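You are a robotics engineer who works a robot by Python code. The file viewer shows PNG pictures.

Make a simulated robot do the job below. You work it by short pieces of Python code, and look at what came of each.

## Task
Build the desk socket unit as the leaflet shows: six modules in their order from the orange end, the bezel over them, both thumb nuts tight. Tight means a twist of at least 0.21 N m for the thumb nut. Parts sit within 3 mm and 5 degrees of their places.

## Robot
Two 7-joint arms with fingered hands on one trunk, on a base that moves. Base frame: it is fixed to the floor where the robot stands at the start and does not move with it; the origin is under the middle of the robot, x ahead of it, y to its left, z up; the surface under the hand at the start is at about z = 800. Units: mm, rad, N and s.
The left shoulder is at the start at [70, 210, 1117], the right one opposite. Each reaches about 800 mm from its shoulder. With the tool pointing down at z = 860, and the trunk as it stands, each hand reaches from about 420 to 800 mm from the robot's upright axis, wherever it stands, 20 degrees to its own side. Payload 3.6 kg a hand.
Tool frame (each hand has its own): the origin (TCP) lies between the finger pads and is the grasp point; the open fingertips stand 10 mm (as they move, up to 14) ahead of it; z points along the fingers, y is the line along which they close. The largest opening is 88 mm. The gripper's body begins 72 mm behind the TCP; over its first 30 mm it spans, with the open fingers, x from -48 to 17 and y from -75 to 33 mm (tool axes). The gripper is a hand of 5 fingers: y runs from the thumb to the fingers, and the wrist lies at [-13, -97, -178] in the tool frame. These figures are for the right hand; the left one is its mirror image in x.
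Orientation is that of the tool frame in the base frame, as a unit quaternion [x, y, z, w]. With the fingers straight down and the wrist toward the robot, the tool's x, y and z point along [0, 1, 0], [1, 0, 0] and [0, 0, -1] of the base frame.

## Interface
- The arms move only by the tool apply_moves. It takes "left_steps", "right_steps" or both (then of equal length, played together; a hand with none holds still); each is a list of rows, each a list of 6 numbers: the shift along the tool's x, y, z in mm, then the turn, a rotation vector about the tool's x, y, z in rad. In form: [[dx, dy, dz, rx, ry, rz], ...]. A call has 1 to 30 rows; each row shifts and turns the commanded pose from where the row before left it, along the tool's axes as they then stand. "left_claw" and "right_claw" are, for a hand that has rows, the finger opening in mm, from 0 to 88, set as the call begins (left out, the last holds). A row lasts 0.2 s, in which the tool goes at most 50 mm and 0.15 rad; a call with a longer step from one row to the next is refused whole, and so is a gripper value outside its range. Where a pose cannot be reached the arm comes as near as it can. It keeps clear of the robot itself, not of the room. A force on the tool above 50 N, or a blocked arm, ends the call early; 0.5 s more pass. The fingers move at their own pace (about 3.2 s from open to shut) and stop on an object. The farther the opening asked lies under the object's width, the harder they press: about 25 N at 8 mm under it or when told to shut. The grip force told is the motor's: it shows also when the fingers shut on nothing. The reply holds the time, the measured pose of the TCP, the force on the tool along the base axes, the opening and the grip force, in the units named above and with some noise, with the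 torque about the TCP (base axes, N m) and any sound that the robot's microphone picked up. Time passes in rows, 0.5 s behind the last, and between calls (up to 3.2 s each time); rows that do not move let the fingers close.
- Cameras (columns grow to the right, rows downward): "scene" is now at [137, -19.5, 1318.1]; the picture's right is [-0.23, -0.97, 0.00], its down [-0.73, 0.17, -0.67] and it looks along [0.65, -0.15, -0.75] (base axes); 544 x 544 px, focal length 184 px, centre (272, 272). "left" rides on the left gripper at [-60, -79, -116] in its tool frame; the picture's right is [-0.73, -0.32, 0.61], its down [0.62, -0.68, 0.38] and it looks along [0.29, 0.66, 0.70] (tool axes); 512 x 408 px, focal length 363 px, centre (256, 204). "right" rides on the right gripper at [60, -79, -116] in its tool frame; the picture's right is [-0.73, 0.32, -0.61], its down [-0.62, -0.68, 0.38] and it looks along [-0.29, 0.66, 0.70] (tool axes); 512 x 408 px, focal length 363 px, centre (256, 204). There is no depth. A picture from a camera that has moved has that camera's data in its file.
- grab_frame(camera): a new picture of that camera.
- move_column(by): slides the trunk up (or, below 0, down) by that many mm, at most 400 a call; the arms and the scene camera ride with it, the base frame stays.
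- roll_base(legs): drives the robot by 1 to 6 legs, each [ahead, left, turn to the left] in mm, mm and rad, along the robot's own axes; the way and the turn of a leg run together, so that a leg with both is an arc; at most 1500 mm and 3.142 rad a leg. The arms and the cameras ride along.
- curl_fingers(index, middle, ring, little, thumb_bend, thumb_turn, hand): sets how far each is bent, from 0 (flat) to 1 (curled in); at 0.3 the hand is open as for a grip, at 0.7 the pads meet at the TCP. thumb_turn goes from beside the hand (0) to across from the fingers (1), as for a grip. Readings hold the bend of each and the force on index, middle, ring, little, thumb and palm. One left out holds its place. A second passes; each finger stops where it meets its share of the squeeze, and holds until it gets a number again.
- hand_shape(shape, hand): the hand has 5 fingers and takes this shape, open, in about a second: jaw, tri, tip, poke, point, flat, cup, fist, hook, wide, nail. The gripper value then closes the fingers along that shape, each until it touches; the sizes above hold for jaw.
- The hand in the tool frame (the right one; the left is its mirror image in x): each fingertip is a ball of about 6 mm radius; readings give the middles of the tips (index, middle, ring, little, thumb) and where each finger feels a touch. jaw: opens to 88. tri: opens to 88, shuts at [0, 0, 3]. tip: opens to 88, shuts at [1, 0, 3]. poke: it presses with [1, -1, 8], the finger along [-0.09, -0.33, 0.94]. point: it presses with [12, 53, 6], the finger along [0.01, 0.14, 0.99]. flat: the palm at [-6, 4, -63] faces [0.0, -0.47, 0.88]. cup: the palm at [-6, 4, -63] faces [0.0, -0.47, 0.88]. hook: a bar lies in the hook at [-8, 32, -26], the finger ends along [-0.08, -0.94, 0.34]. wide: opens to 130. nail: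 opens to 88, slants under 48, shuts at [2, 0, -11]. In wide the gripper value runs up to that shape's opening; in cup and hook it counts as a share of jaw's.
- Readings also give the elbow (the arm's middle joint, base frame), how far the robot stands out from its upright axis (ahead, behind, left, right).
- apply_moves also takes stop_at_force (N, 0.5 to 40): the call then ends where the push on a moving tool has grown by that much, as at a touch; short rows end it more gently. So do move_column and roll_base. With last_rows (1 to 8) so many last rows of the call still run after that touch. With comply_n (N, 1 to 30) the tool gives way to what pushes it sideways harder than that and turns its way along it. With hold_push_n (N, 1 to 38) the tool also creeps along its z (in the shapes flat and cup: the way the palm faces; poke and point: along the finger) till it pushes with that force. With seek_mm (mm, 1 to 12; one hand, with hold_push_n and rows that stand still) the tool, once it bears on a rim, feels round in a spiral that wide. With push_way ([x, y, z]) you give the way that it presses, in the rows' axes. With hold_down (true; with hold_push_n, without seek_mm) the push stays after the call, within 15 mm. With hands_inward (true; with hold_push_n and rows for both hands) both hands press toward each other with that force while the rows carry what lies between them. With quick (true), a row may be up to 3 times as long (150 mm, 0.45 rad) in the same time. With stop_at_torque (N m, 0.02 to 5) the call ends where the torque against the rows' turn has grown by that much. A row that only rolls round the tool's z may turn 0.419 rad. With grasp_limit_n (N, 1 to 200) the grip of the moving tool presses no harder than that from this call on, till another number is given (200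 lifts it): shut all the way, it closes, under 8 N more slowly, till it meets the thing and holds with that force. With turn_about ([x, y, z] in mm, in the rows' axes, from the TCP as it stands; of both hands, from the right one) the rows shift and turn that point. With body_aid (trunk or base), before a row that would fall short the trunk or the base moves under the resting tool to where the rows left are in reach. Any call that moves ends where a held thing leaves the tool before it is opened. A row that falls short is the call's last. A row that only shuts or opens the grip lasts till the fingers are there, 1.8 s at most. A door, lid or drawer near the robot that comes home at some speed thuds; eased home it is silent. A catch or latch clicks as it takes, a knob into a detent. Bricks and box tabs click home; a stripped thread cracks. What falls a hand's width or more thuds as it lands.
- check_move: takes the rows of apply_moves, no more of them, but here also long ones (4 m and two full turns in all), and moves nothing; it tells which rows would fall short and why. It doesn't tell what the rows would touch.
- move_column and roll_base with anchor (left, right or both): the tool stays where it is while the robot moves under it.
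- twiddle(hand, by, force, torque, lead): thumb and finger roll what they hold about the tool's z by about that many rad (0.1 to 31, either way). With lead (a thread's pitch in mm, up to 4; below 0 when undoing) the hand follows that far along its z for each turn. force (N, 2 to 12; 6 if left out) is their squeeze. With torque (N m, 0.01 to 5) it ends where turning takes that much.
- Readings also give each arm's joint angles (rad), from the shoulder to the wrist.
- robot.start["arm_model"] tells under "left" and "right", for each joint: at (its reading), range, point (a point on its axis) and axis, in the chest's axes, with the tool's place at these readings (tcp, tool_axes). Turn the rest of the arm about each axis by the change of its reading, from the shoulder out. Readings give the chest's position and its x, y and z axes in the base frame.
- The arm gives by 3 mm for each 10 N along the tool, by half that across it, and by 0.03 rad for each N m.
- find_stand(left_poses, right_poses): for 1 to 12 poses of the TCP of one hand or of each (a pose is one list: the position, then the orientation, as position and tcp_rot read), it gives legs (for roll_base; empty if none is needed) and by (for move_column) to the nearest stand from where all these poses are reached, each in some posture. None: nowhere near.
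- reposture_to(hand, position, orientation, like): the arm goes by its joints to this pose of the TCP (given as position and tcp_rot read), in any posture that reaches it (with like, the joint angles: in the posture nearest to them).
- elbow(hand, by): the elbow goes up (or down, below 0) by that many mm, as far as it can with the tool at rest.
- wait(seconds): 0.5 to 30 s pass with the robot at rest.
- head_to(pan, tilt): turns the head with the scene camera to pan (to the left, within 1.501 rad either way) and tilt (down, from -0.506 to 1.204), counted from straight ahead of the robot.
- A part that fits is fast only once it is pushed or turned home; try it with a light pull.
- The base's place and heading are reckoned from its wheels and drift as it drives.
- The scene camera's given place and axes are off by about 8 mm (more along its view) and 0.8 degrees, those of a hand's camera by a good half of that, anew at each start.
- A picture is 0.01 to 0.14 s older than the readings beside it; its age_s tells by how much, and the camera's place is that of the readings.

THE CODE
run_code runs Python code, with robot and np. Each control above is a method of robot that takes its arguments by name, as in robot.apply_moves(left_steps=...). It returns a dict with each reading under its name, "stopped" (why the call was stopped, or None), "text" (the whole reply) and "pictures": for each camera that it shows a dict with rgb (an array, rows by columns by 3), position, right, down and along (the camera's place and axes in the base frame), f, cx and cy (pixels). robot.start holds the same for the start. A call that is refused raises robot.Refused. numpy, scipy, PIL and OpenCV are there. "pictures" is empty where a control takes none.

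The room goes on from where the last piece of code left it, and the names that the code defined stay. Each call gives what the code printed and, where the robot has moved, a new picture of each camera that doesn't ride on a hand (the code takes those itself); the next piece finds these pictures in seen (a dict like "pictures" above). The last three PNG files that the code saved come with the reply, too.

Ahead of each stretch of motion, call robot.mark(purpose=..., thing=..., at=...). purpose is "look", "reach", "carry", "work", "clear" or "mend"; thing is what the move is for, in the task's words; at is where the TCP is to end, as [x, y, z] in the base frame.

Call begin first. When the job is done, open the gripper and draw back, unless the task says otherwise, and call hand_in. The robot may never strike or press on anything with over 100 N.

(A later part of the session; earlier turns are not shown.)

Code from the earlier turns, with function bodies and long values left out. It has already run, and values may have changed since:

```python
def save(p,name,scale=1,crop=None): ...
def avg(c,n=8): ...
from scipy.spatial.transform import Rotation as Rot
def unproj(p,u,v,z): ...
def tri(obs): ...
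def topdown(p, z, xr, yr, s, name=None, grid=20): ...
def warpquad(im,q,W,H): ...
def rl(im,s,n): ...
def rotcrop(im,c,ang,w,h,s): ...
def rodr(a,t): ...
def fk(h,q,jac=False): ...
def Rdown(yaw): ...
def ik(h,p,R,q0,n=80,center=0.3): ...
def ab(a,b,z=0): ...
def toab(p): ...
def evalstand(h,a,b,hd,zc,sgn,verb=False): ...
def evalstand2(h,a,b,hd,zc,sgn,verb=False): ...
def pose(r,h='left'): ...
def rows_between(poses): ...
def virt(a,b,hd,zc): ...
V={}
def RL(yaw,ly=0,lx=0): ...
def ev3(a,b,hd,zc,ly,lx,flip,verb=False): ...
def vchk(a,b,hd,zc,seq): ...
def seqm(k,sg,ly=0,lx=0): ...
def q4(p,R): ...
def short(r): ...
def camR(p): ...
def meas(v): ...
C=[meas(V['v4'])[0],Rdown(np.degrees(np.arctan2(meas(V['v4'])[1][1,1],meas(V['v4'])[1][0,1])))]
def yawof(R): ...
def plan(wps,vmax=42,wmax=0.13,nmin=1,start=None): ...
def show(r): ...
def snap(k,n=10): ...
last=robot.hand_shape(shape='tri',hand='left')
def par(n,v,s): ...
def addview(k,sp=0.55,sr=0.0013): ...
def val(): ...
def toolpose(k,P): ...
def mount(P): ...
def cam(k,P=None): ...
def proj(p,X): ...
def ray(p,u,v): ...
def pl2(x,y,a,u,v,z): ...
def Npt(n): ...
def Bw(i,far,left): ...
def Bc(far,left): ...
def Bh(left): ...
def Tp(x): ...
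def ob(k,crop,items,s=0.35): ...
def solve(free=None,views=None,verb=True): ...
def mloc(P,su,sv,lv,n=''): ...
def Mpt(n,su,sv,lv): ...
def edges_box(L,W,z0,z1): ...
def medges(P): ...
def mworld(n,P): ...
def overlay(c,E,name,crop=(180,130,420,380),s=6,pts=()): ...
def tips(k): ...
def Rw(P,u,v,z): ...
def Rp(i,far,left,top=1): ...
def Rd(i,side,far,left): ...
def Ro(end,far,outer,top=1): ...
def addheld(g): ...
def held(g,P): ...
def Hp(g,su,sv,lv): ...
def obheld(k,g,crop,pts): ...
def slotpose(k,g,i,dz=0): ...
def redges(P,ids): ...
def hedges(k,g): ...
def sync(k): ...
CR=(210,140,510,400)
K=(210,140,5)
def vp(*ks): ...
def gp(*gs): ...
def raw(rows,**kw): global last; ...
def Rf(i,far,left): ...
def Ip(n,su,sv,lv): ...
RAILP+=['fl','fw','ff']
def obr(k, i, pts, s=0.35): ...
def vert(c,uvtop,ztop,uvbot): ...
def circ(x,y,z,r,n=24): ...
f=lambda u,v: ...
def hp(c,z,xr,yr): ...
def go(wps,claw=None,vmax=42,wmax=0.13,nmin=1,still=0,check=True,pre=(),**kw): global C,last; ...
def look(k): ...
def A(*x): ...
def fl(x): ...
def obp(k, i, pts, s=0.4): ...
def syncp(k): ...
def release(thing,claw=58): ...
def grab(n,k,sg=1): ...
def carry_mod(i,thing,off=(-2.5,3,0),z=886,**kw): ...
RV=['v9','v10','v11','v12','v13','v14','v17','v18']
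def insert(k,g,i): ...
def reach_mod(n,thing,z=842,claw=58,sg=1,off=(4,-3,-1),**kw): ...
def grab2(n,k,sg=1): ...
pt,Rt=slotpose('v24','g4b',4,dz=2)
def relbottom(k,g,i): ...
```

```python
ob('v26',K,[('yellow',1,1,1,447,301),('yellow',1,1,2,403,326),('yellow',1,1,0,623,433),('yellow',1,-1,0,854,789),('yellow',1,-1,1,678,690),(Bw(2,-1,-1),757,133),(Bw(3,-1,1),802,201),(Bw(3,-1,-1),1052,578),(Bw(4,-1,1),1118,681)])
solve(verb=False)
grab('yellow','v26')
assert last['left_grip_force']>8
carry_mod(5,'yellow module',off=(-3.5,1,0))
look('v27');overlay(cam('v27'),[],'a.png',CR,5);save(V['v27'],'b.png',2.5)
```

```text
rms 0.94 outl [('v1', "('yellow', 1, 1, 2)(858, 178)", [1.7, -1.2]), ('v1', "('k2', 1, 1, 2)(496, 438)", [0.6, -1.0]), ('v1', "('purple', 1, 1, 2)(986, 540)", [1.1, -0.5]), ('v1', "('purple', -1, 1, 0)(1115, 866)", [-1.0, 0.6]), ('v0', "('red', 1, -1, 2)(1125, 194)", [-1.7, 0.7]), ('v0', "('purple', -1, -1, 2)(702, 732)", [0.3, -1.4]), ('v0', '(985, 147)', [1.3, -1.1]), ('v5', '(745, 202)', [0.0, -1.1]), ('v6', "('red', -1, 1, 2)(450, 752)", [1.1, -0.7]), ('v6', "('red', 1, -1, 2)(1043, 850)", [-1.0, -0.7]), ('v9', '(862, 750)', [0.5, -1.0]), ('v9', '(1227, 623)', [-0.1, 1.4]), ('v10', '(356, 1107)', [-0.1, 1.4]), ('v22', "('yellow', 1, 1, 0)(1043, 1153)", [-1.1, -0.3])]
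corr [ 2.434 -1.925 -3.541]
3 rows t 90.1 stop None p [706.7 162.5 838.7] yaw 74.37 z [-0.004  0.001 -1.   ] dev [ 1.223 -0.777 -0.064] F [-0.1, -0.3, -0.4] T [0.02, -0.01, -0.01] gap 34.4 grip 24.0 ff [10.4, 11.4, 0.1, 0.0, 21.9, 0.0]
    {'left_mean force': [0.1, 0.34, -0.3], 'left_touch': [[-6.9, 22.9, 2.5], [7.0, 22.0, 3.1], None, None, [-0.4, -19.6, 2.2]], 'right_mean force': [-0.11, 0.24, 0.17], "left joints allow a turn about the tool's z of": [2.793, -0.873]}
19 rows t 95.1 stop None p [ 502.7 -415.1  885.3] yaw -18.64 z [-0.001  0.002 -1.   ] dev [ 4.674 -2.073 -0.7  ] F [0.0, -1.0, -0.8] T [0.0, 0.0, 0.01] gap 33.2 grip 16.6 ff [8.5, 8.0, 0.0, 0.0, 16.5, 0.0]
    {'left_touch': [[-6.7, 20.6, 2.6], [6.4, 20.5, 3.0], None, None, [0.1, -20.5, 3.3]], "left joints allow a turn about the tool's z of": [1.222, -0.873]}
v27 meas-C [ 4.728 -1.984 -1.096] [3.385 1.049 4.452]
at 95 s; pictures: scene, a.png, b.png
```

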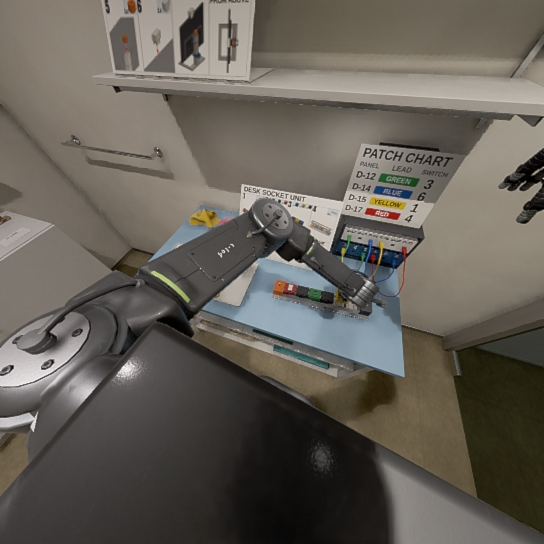

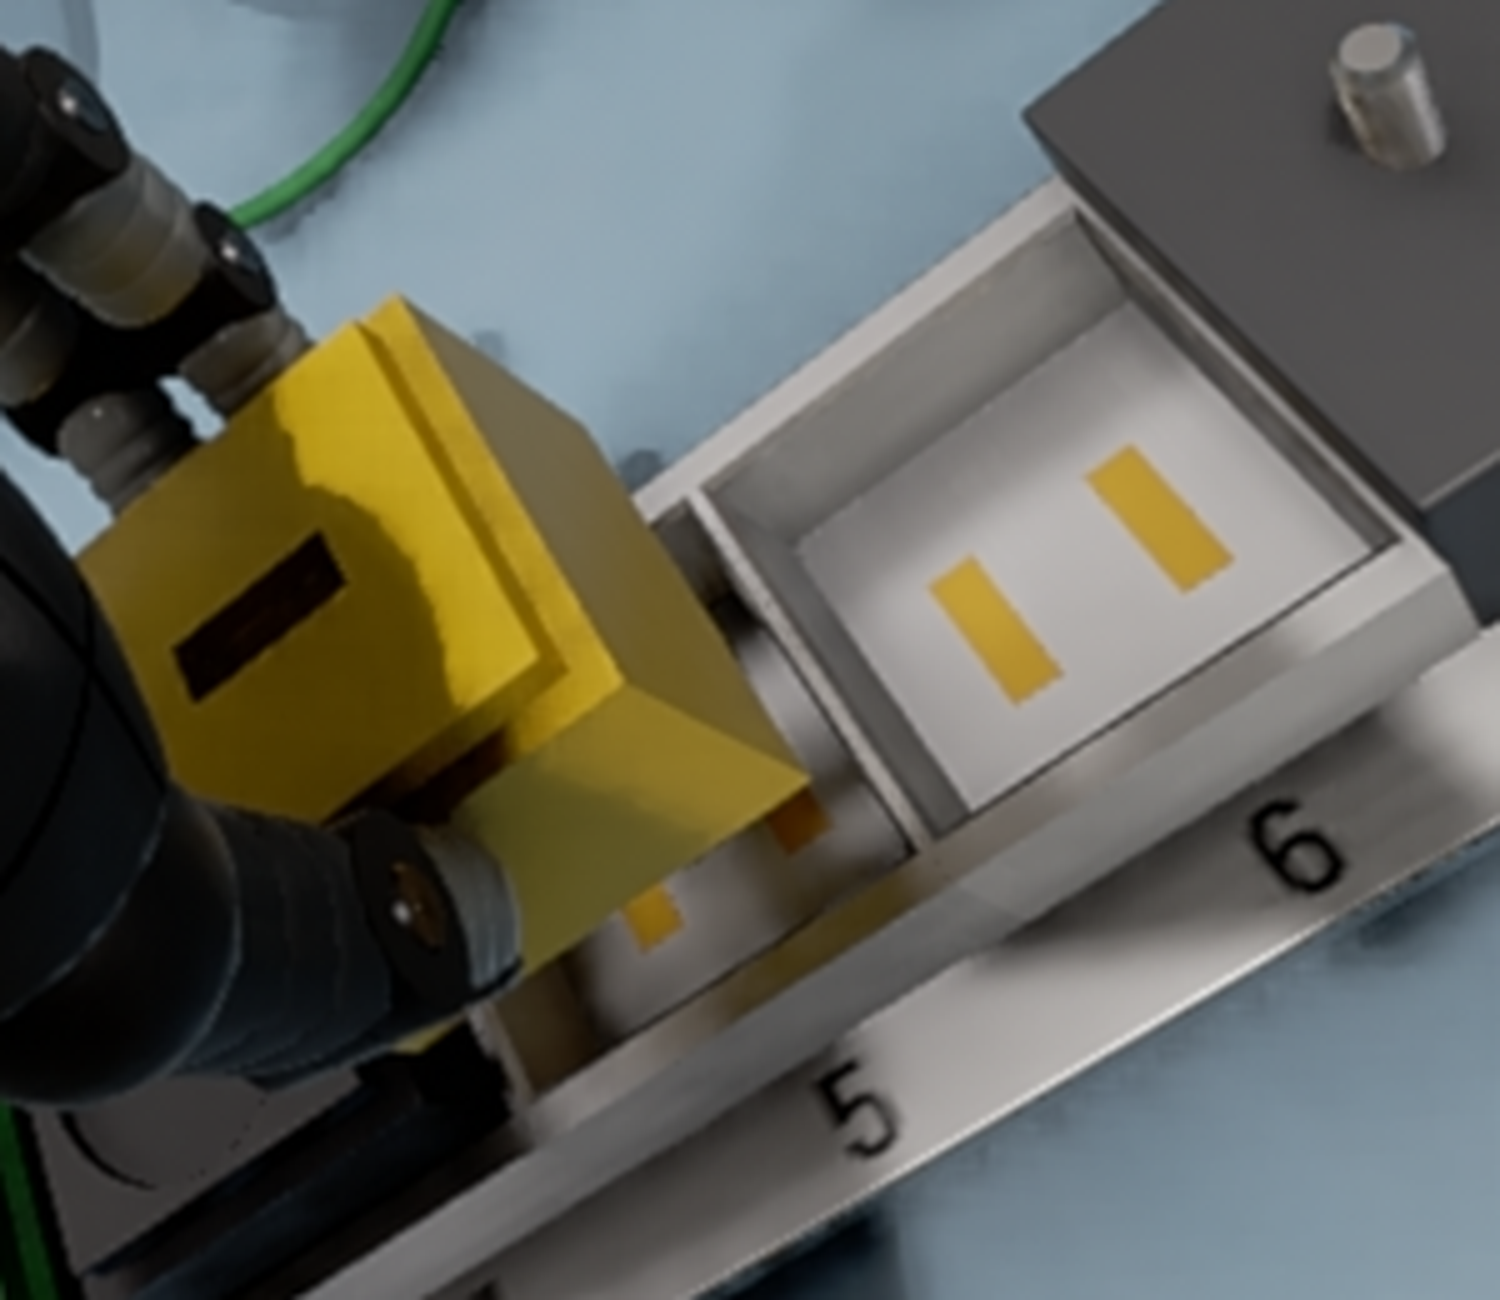

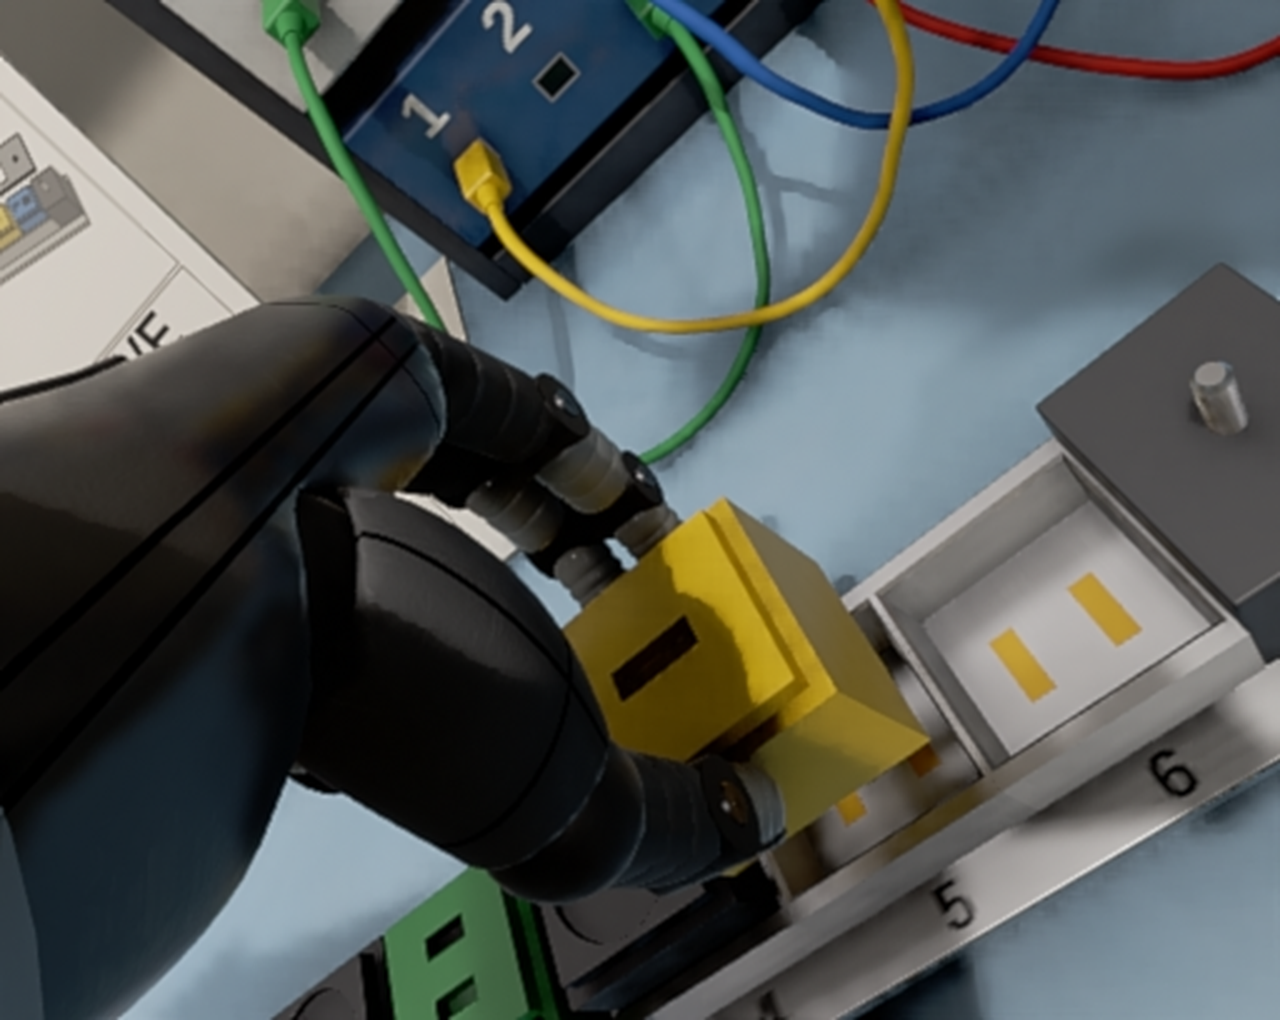

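```python
obr('v27',6,[(926,585),(971,553),(1065,676),(1016,707),(1084,475),(1132,443),(1238,562),(1187,596)])
obr('v27',5,[None,None,(685,927),(644,954),None,None,(835,827),(791,857)])
obp('v27',6,[(702,482),(1074,202),(1403,541)])
par('sv',167.5,3);RAILP+=['sv','sh']
def St(end,top=1):return lambda P,c:Rw(P,0,end*P['sv'],P['sh'] if top else P['rb'])
ob('v27',K,[(Rp(5,1,-1),686,494),(Rp(5,-1,-1),920,851),(Rp(6,-1,1),939,839),(Ro(-1,1,0),1022,116),(Ro(-1,-1,0),1420,506),(St(-1),1370,47)])
ob('v27',(0,0,2.5),[(Ro(-1,1,1),1222,262)],0.5)
obheld('v27','g5',K,[(353,318),(398,291),(584,423),(810,778),(623,683),(537,655)])
def insert(k,g,i):
    RV.append(k)
    solve(RAILP+vp(k)+gp(g),verb=True,views=RV+['v3','v4'])
    pt,Rt=slotpose(k,g,i,dz=2);sync(k)
    go([(pt+[0,0,40],Rt),(pt+[0,0,20],Rt),(pt+[0,0,-2.5],Rt)],vmax=4.5,stop_at_force=7)
    print('height above seat',last['left_position'][2]-pt[2]);return pt
pt=insert('v27','g5',5)
look('v28');overlay(cam('v28'),[],'a.png',CR,5);save(V['v28'],'b.png',2.5)
```

```text
rms 0.75 outl [('v9', '(862, 750)', [0.5, -1.0]), ('v9', '(1227, 623)', [-0.1, 1.4]), ('v10', '(638, 403)', [-1.0, -0.1]), ('v11', '(634, 401)', [-0.2, 1.0]), ('v27', '(1022, 116)', [0.1, -1.1]), ('v27', '(1420, 506)', [1.2, 1.0])]
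rx=525.32±0.03 ry=-344.58±0.02 ra=-18.91±0.01 rf=807.61±0.07 rw=829.63±0.07 pl=46.97±0.04 pw=44.02±0.05 pv=10.01±0.01 pa=16.17±0.03 pb=5.84±0.03 rb=843.49±0.20 ow=25.73±0.09 oe=147.25±0.11 ol=186.36±0.21 rfl=807.43±0.25 fl=46.09±0.26 fw=45.19±1.06 ff=805.51±0.80 sv=166.55±0.16 sh=860.23±0.34 g5t0=-0.96±0.15 g5t1=0.02±0.29 g5t2=32.73±0.42 g5q0=-0.0008±0.0032 g5q1=-0.0104±0.0038 g5q2=-0.0004±0.0032
held [-0.962  0.017 32.726] [-0.044 -0.598 -0.022] target [ 501.733 -413.441  842.349] yaw -18.935405867871314 [ 0.003  0.01  -1.   ] now [ 502.613 -414.666  885.121] -18.69515968233672 [-0.     0.003 -1.   ]
13 rows t 98.0 stop None p [ 501.  -415.1  841.5] yaw -18.64 z [ 0.     0.003 -1.   ] dev [-0.733 -1.659  1.651] F [2.2, -1.1, 6.8] T [-0.02, 0.03, 0.01] gap 33.5 grip 17.2 ff [9.1, 9.3, 0.0, 0.0, 16.4, 0.0]
    {'left_touch': [[-7.3, 21.2, 2.6], [7.0, 21.1, 3.6], None, None, [0.1, -20.7, 3.1]], "left joints allow a turn about the tool's z of": [1.222, -0.873]}
height above seat -0.8491367677422659
v28 meas-C [-0.829 -1.607  2.381] [-5.798  1.356  3.861]
at 98 s; pictures: scene, a.png, b.png
```

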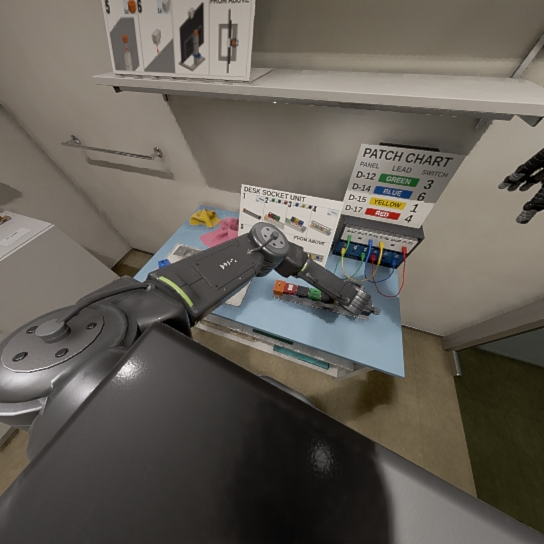

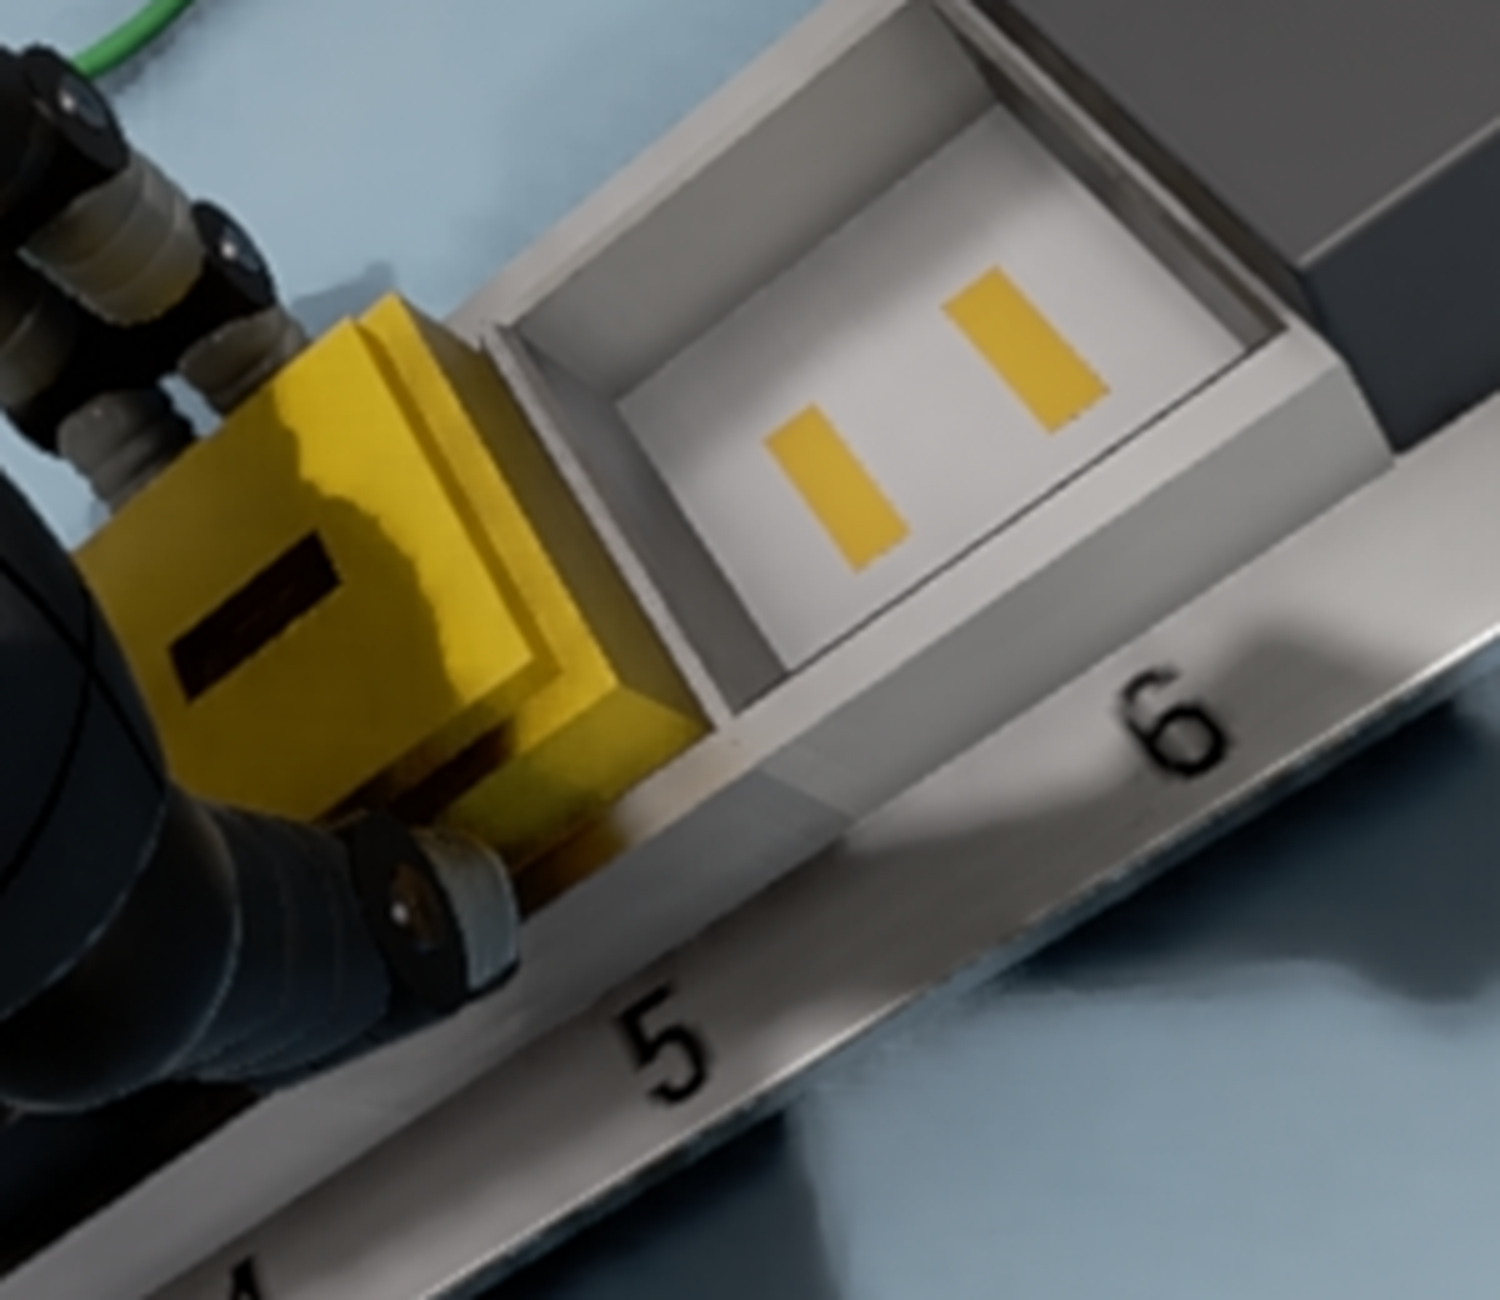

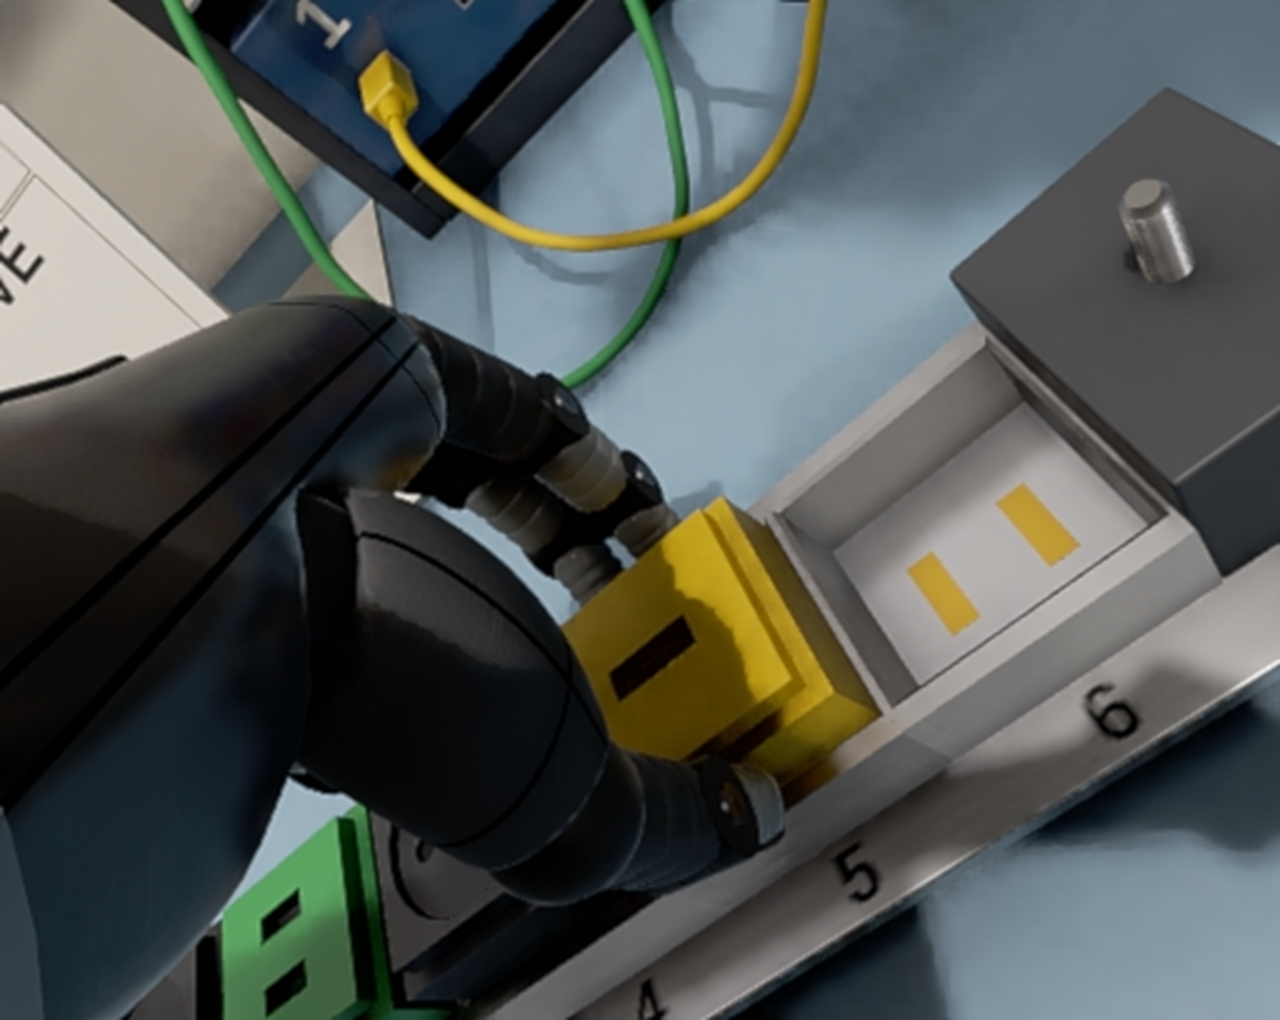

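```python
obr('v28',6,[(759,440),(813,401),(912,533),(857,574),(939,305),(997,263),(1113,392),(1053,436)])
obp('v28',6,[(493,320),None,(1289,327)])
ob('v28',K,[(Rp(6,-1,1),736,718),(Ro(-1,-1,0),1301,270),(Ro(-1,-1,0,0),1397,463)])
ob('v28',(0,0,2.5),[(Ro(-1,1,1),1168,87),(Ro(-1,1,0),949,276),(St(-1),1144,193)],0.5)
RV.append('v28');solve(verb=False)
P=val();m=A(P['bluex'],P['bluey'],0);yb=P['bluea']+90;s6=Rw(P,0,-2.5*P['pitch'],0);print(m,yb,s6)
bz=A(P['bx'],P['by'],0);rc=Rw(P,0,0,0)
for dz in [0,40,60,80,100]:
    u=A(0,0,dz)
    seq=[(C[0]+[0,0,55],C[1]),(m+[0,0,max(895,838+dz)],Rdown(yb))]
    s2=[(m+[0,0,838]+u,Rdown(yb)),(m+[0,0,880]+u,Rdown(yb)),(s6+[0,0,906]+u,Rdown(-19)),(s6+[0,0,838]+u,Rdown(-19)),(s6+[0,0,890]+u,Rdown(-19)),(bz+[0,0,880]+u,Rdown(-20)),(bz+[0,0,820]+u,Rdown(-20)),(rc+[0,0,880]+u,Rdown(-20))]
    print(dz,robot.check_move(left_steps=rows_between([C]+seq+s2))['text'].split('\nleft fing')[0])
```

```text
rms 0.94 outl [('v1', "('yellow', 1, 1, 2)(858, 178)", [1.8, -1.2]), ('v1', "('k2', 1, 1, 2)(496, 438)", [0.6, -1.0]), ('v1', "('purple', 1, 1, 2)(986, 540)", [1.1, -0.5]), ('v1', "('purple', -1, 1, 0)(1115, 866)", [-1.0, 0.6]), ('v0', "('red', 1, -1, 2)(1125, 194)", [-1.8, 0.7]), ('v0', "('purple', -1, -1, 2)(702, 732)", [0.3, -1.4]), ('v0', '(985, 147)', [1.3, -1.1]), ('v5', '(745, 202)', [0.0, -1.2]), ('v6', "('red', -1, 1, 2)(450, 752)", [1.2, -0.7]), ('v6', "('red', 1, -1, 2)(1043, 850)", [-1.0, -0.7]), ('v9', '(862, 750)', [0.5, -1.0]), ('v9', '(805, 1548)', [-0.2, -1.0]), ('v9', '(1227, 623)', [-0.0, 1.4]), ('v10', '(638, 403)', [-1.1, -0.0]), ('v11', '(634, 401)', [-0.2, 1.0]), ('v11', '(430, 1137)', [0.0, -1.1]), ('v12', '(418, 1142)', [0.0, -1.0]), ('v22', "('yellow', 1, 1, 0)(1043, 1153)", [-1.1, -0.3])]
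[730.906 318.872   0.   ] 110.80891743693948 [ 485.354 -460.564    0.   ]
0 left hand would fall short: row 3 (row 3: the arm is stretched; short by 29.0 mm and 0.0 rad; another posture of the arm reaches the last pose; with body_aid the robot looks for a place from which the rows are in reach)
40 every row is in reach
60 every row is in reach
80 left hand would fall short: row 5 (row 5: joint 3, 6 at its end (1 is at the shoulder); short by 685.0 mm and 1.902 rad; another posture of the arm reaches the last pose; with body_aid the robot looks for a place from which the rows are in reach)
100 left hand would fall short: row 5 (row 5: joint 3, 6 at its end (1 is at the shoulder); short by 764.0 mm and 2.129 rad; another posture of the arm reaches the last pose; with body_aid the robot looks for a place from which the rows are in reach)
at 98 s; pictures: scene
```

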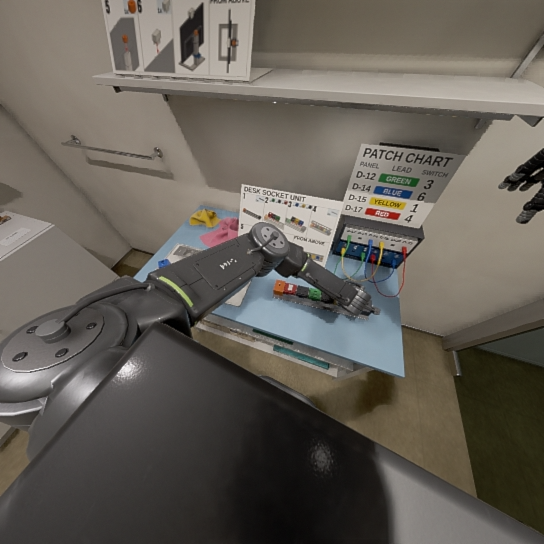

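```python
robot.mark(purpose='clear',thing='yellow module',at=fl(pt))
go([(C[0]+[0,0,2.5],C[1])],claw=58,still=1)
mo=m+[4,-1,0];p=C[0]*[1,1,0];y0=yawof(C[1]);d=(mo-p)/np.linalg.norm(mo-p)
robot.mark(purpose='reach',thing='blue module',at=fl(m+[0,0,838]))
go([(p+[0,0,864],Rdown(y0)),(p+d*35+[0,0,890],Rdown(y0+5)),(mo+[0,0,893],Rdown(yb))])
look('v29');overlay(cam('v29'),mworld('blue',val()),'a.png',CR,5,pts=tips('v29'));print(last['left_joint angles'],cam('v29')['tp']-m)
```

```text
2 rows t 98.9 stop None p [ 501.6 -414.   839.9] yaw -18.64 z [-0.001  0.004 -1.   ] dev [-0.133 -0.559 -2.449] F [0.0, -0.4, 0.6] T [-0.02, -0.01, -0.03] gap 46.9 grip 0.1 ff [0.0, 0.0, 0.1, 0.1, 0.0, 0.1]
    {"left joints allow a turn about the tool's z of": [1.222, -0.873]}
22 rows t 104.2 stop None p [738.4 320.9 888.9] yaw 110.73 z [-0.009  0.002 -1.   ] dev [ 3.494  3.028 -4.1  ] F [-0.6, 0.4, -0.5] T [0.0, -0.02, -0.01] gap 58.8 grip 0.1 ff [0.1, 0.1, 0.1, 0.0, 0.0, 0.1]
    {"left joints allow a turn about the tool's z of": [1.571, 0.0]}
v29 meas-C [ 2.227  3.482 -3.891] [ 1.635  8.603 -1.24 ]
[1.161, 0.944, -2.108, 0.375, 1.672, -1.264, 2.011] [  6.227   2.482 889.109]
at 104 s; pictures: scene, a.png
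```

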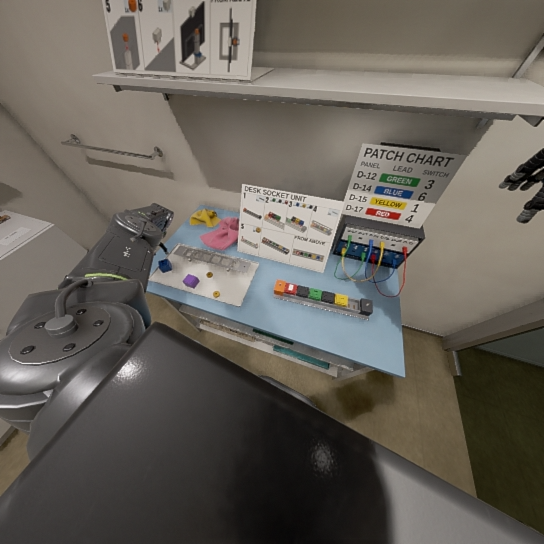

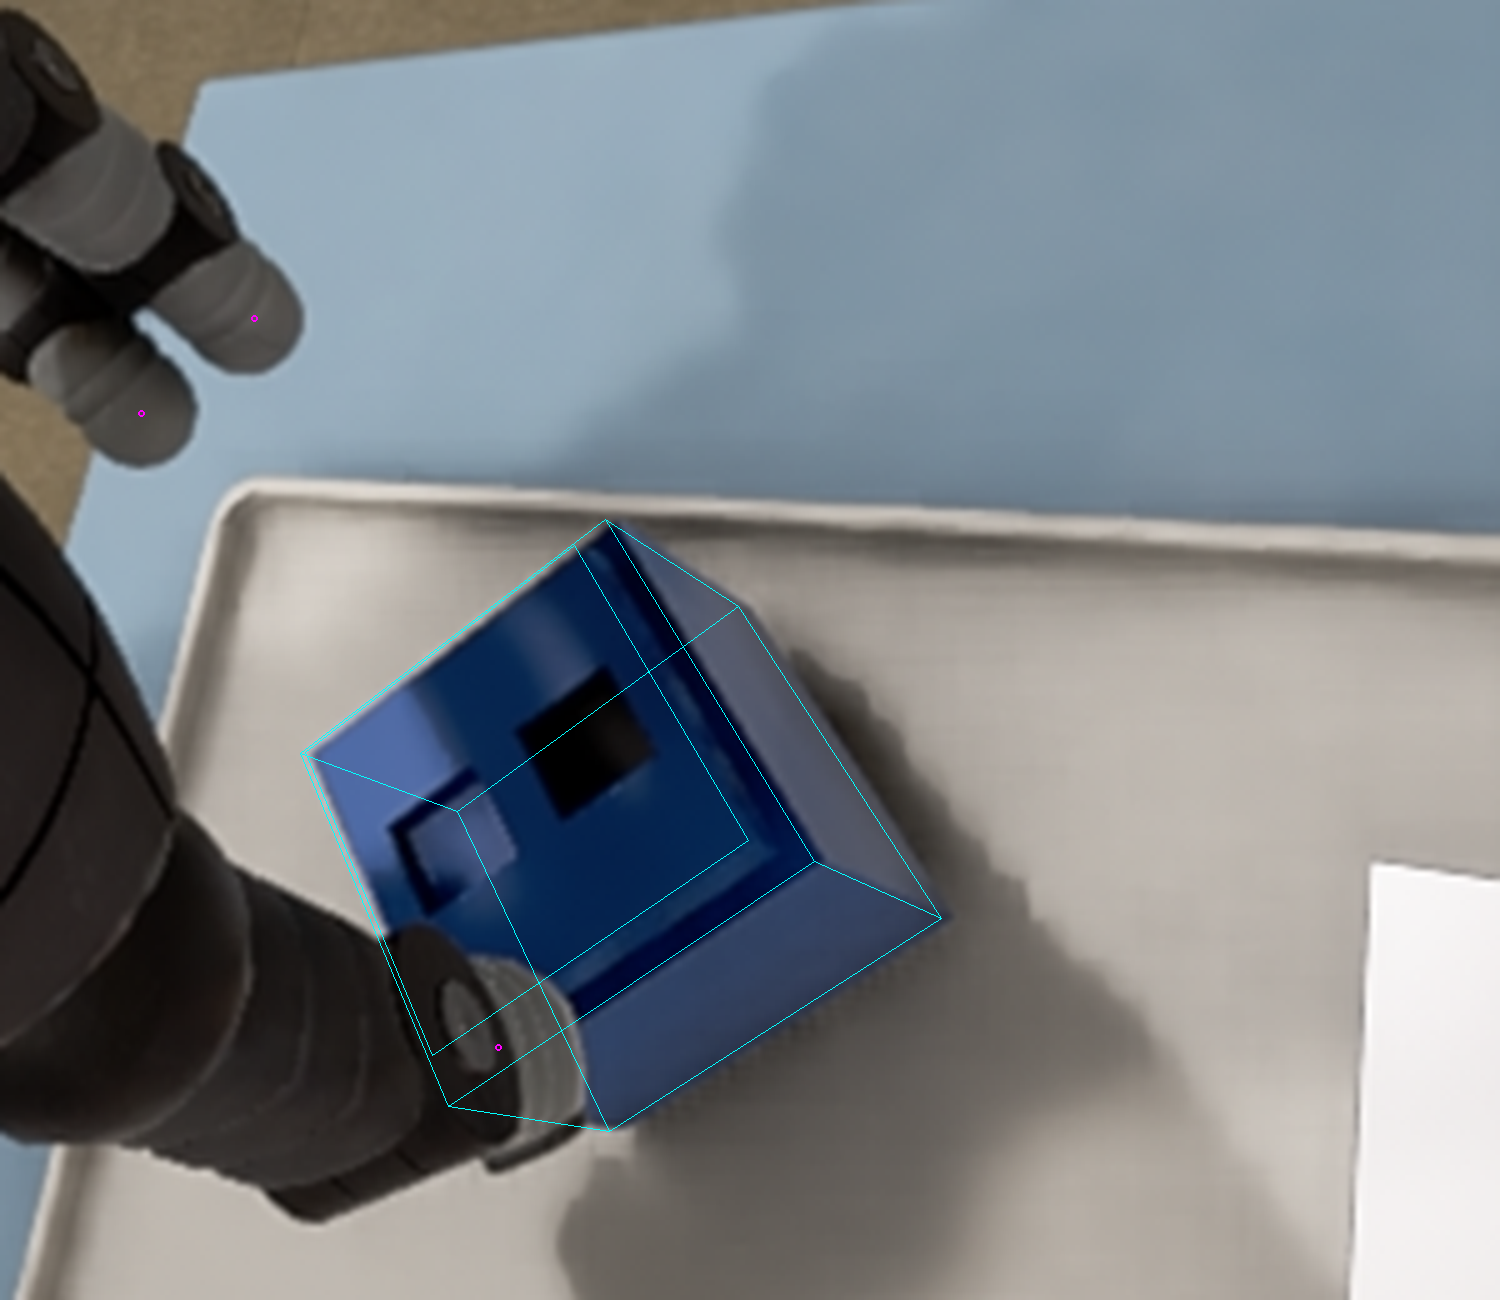

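```python
ob('v29',K,[('blue',1,1,1,616,520),('blue',1,-1,1,821,861),('blue',1,-1,0,951,918),('blue',-1,-1,0,617,1130),('blue',-1,1,2,310,756),(Bc(-1,1),1371,861)])
solve(verb=False)
last=robot.move_column(by=-48);C[0]=C[0]-[0,0,48];show(last)
look('v30');overlay(cam('v30'),mworld('blue',val()),'b.png',CR,5,pts=tips('v30'))
grab('blue','v30')
print(last['left_touch'])
assert last['left_grip_force']>8
carry_mod(6,'blue module',off=(0,2,0),z=886)
look('v31');overlay(cam('v31'),[],'a.png',CR,5)
```

```text
rms 0.94 outl [('v1', "('yellow', 1, 1, 2)(858, 178)", [1.7, -1.2]), ('v1', "('k2', 1, 1, 2)(496, 438)", [0.6, -1.0]), ('v1', "('purple', 1, 1, 2)(986, 540)", [1.1, -0.5]), ('v1', "('purple', -1, 1, 0)(1115, 866)", [-1.0, 0.6]), ('v0', "('red', 1, -1, 2)(1125, 194)", [-1.8, 0.7]), ('v0', "('purple', -1, -1, 2)(702, 732)", [0.3, -1.4]), ('v0', '(985, 147)', [1.3, -1.0]), ('v5', '(745, 202)', [0.0, -1.2]), ('v6', "('red', -1, 1, 2)(450, 752)", [1.1, -0.7]), ('v6', "('red', 1, -1, 2)(1043, 850)", [-1.0, -0.7]), ('v9', '(862, 750)', [0.5, -1.0]), ('v9', '(805, 1548)', [-0.2, -1.1]), ('v9', '(1227, 623)', [-0.0, 1.4]), ('v10', '(638, 403)', [-1.1, -0.0]), ('v11', '(634, 401)', [-0.2, 1.0]), ('v11', '(430, 1137)', [0.0, -1.1]), ('v12', '(418, 1142)', [0.0, -1.1]), ('v22', "('yellow', 1, 1, 0)(1043, 1153)", [-1.1, -0.3])]
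t 105.4 stop None p [736.7 320.7 842.2] yaw 110.73 z [-0.007  0.003 -1.   ] dev [ 1.794  2.828 -2.8  ] F [-0.2, 0.4, 0.0] T [0.01, 0.0, -0.02] gap 58.8 grip 0.0 ff [0.1, 0.0, 0.0, 0.1, 0.0, 0.0]
v30 meas-C [ 1.344  3.568 -3.315] [ 2.707  8.563 -1.802]
corr [-5.179 -2.531 -2.785]
3 rows t 106.6 stop None p [732.1 318.  838.4] yaw 110.73 z [-0.007  0.003 -1.   ] dev [ 1.028 -0.909 -0.5  ] F [-0.6, 0.1, 0.4] T [0.03, 0.02, 0.02] gap 32.2 grip 21.9 ff [11.9, 11.7, 0.0, 0.0, 23.6, 0.1]
    {'left_mean force': [-0.13, 0.04, -0.12], 'left_touch': [[-6.8, 19.8, 3.3], [6.9, 19.8, 2.8], None, None, [0.0, -22.2, 1.3]], 'right_mean force': [-0.08, 0.11, 0.0], "left joints allow a turn about the tool's z of": [1.571, 0.0]}
[[-6.8, 19.8, 3.3], [6.9, 19.8, 2.8], None, None, [0.0, -22.2, 1.3]]
24 rows t 112.1 stop None p [ 486.8 -461.5  887.8] yaw -18.71 z [-0.002  0.003 -1.   ] dev [ 1.461 -2.928  1.8  ] F [-0.1, -0.1, 0.1] T [0.02, -0.04, -0.03] gap 33.2 grip 15.9 ff [7.9, 7.3, 0.0, 0.0, 15.3, 0.0]
    {'left_touch': [[-6.6, 18.9, 2.7], [7.2, 19.5, 3.2], None, None, [-0.1, -22.8, 2.6]], "left joints allow a turn about the tool's z of": [1.047, -0.524]}
v31 meas-C [ 0.846 -2.967  2.227] [3.589 2.762 2.959]
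at 112 s; pictures: scene, b.png, a.png
```

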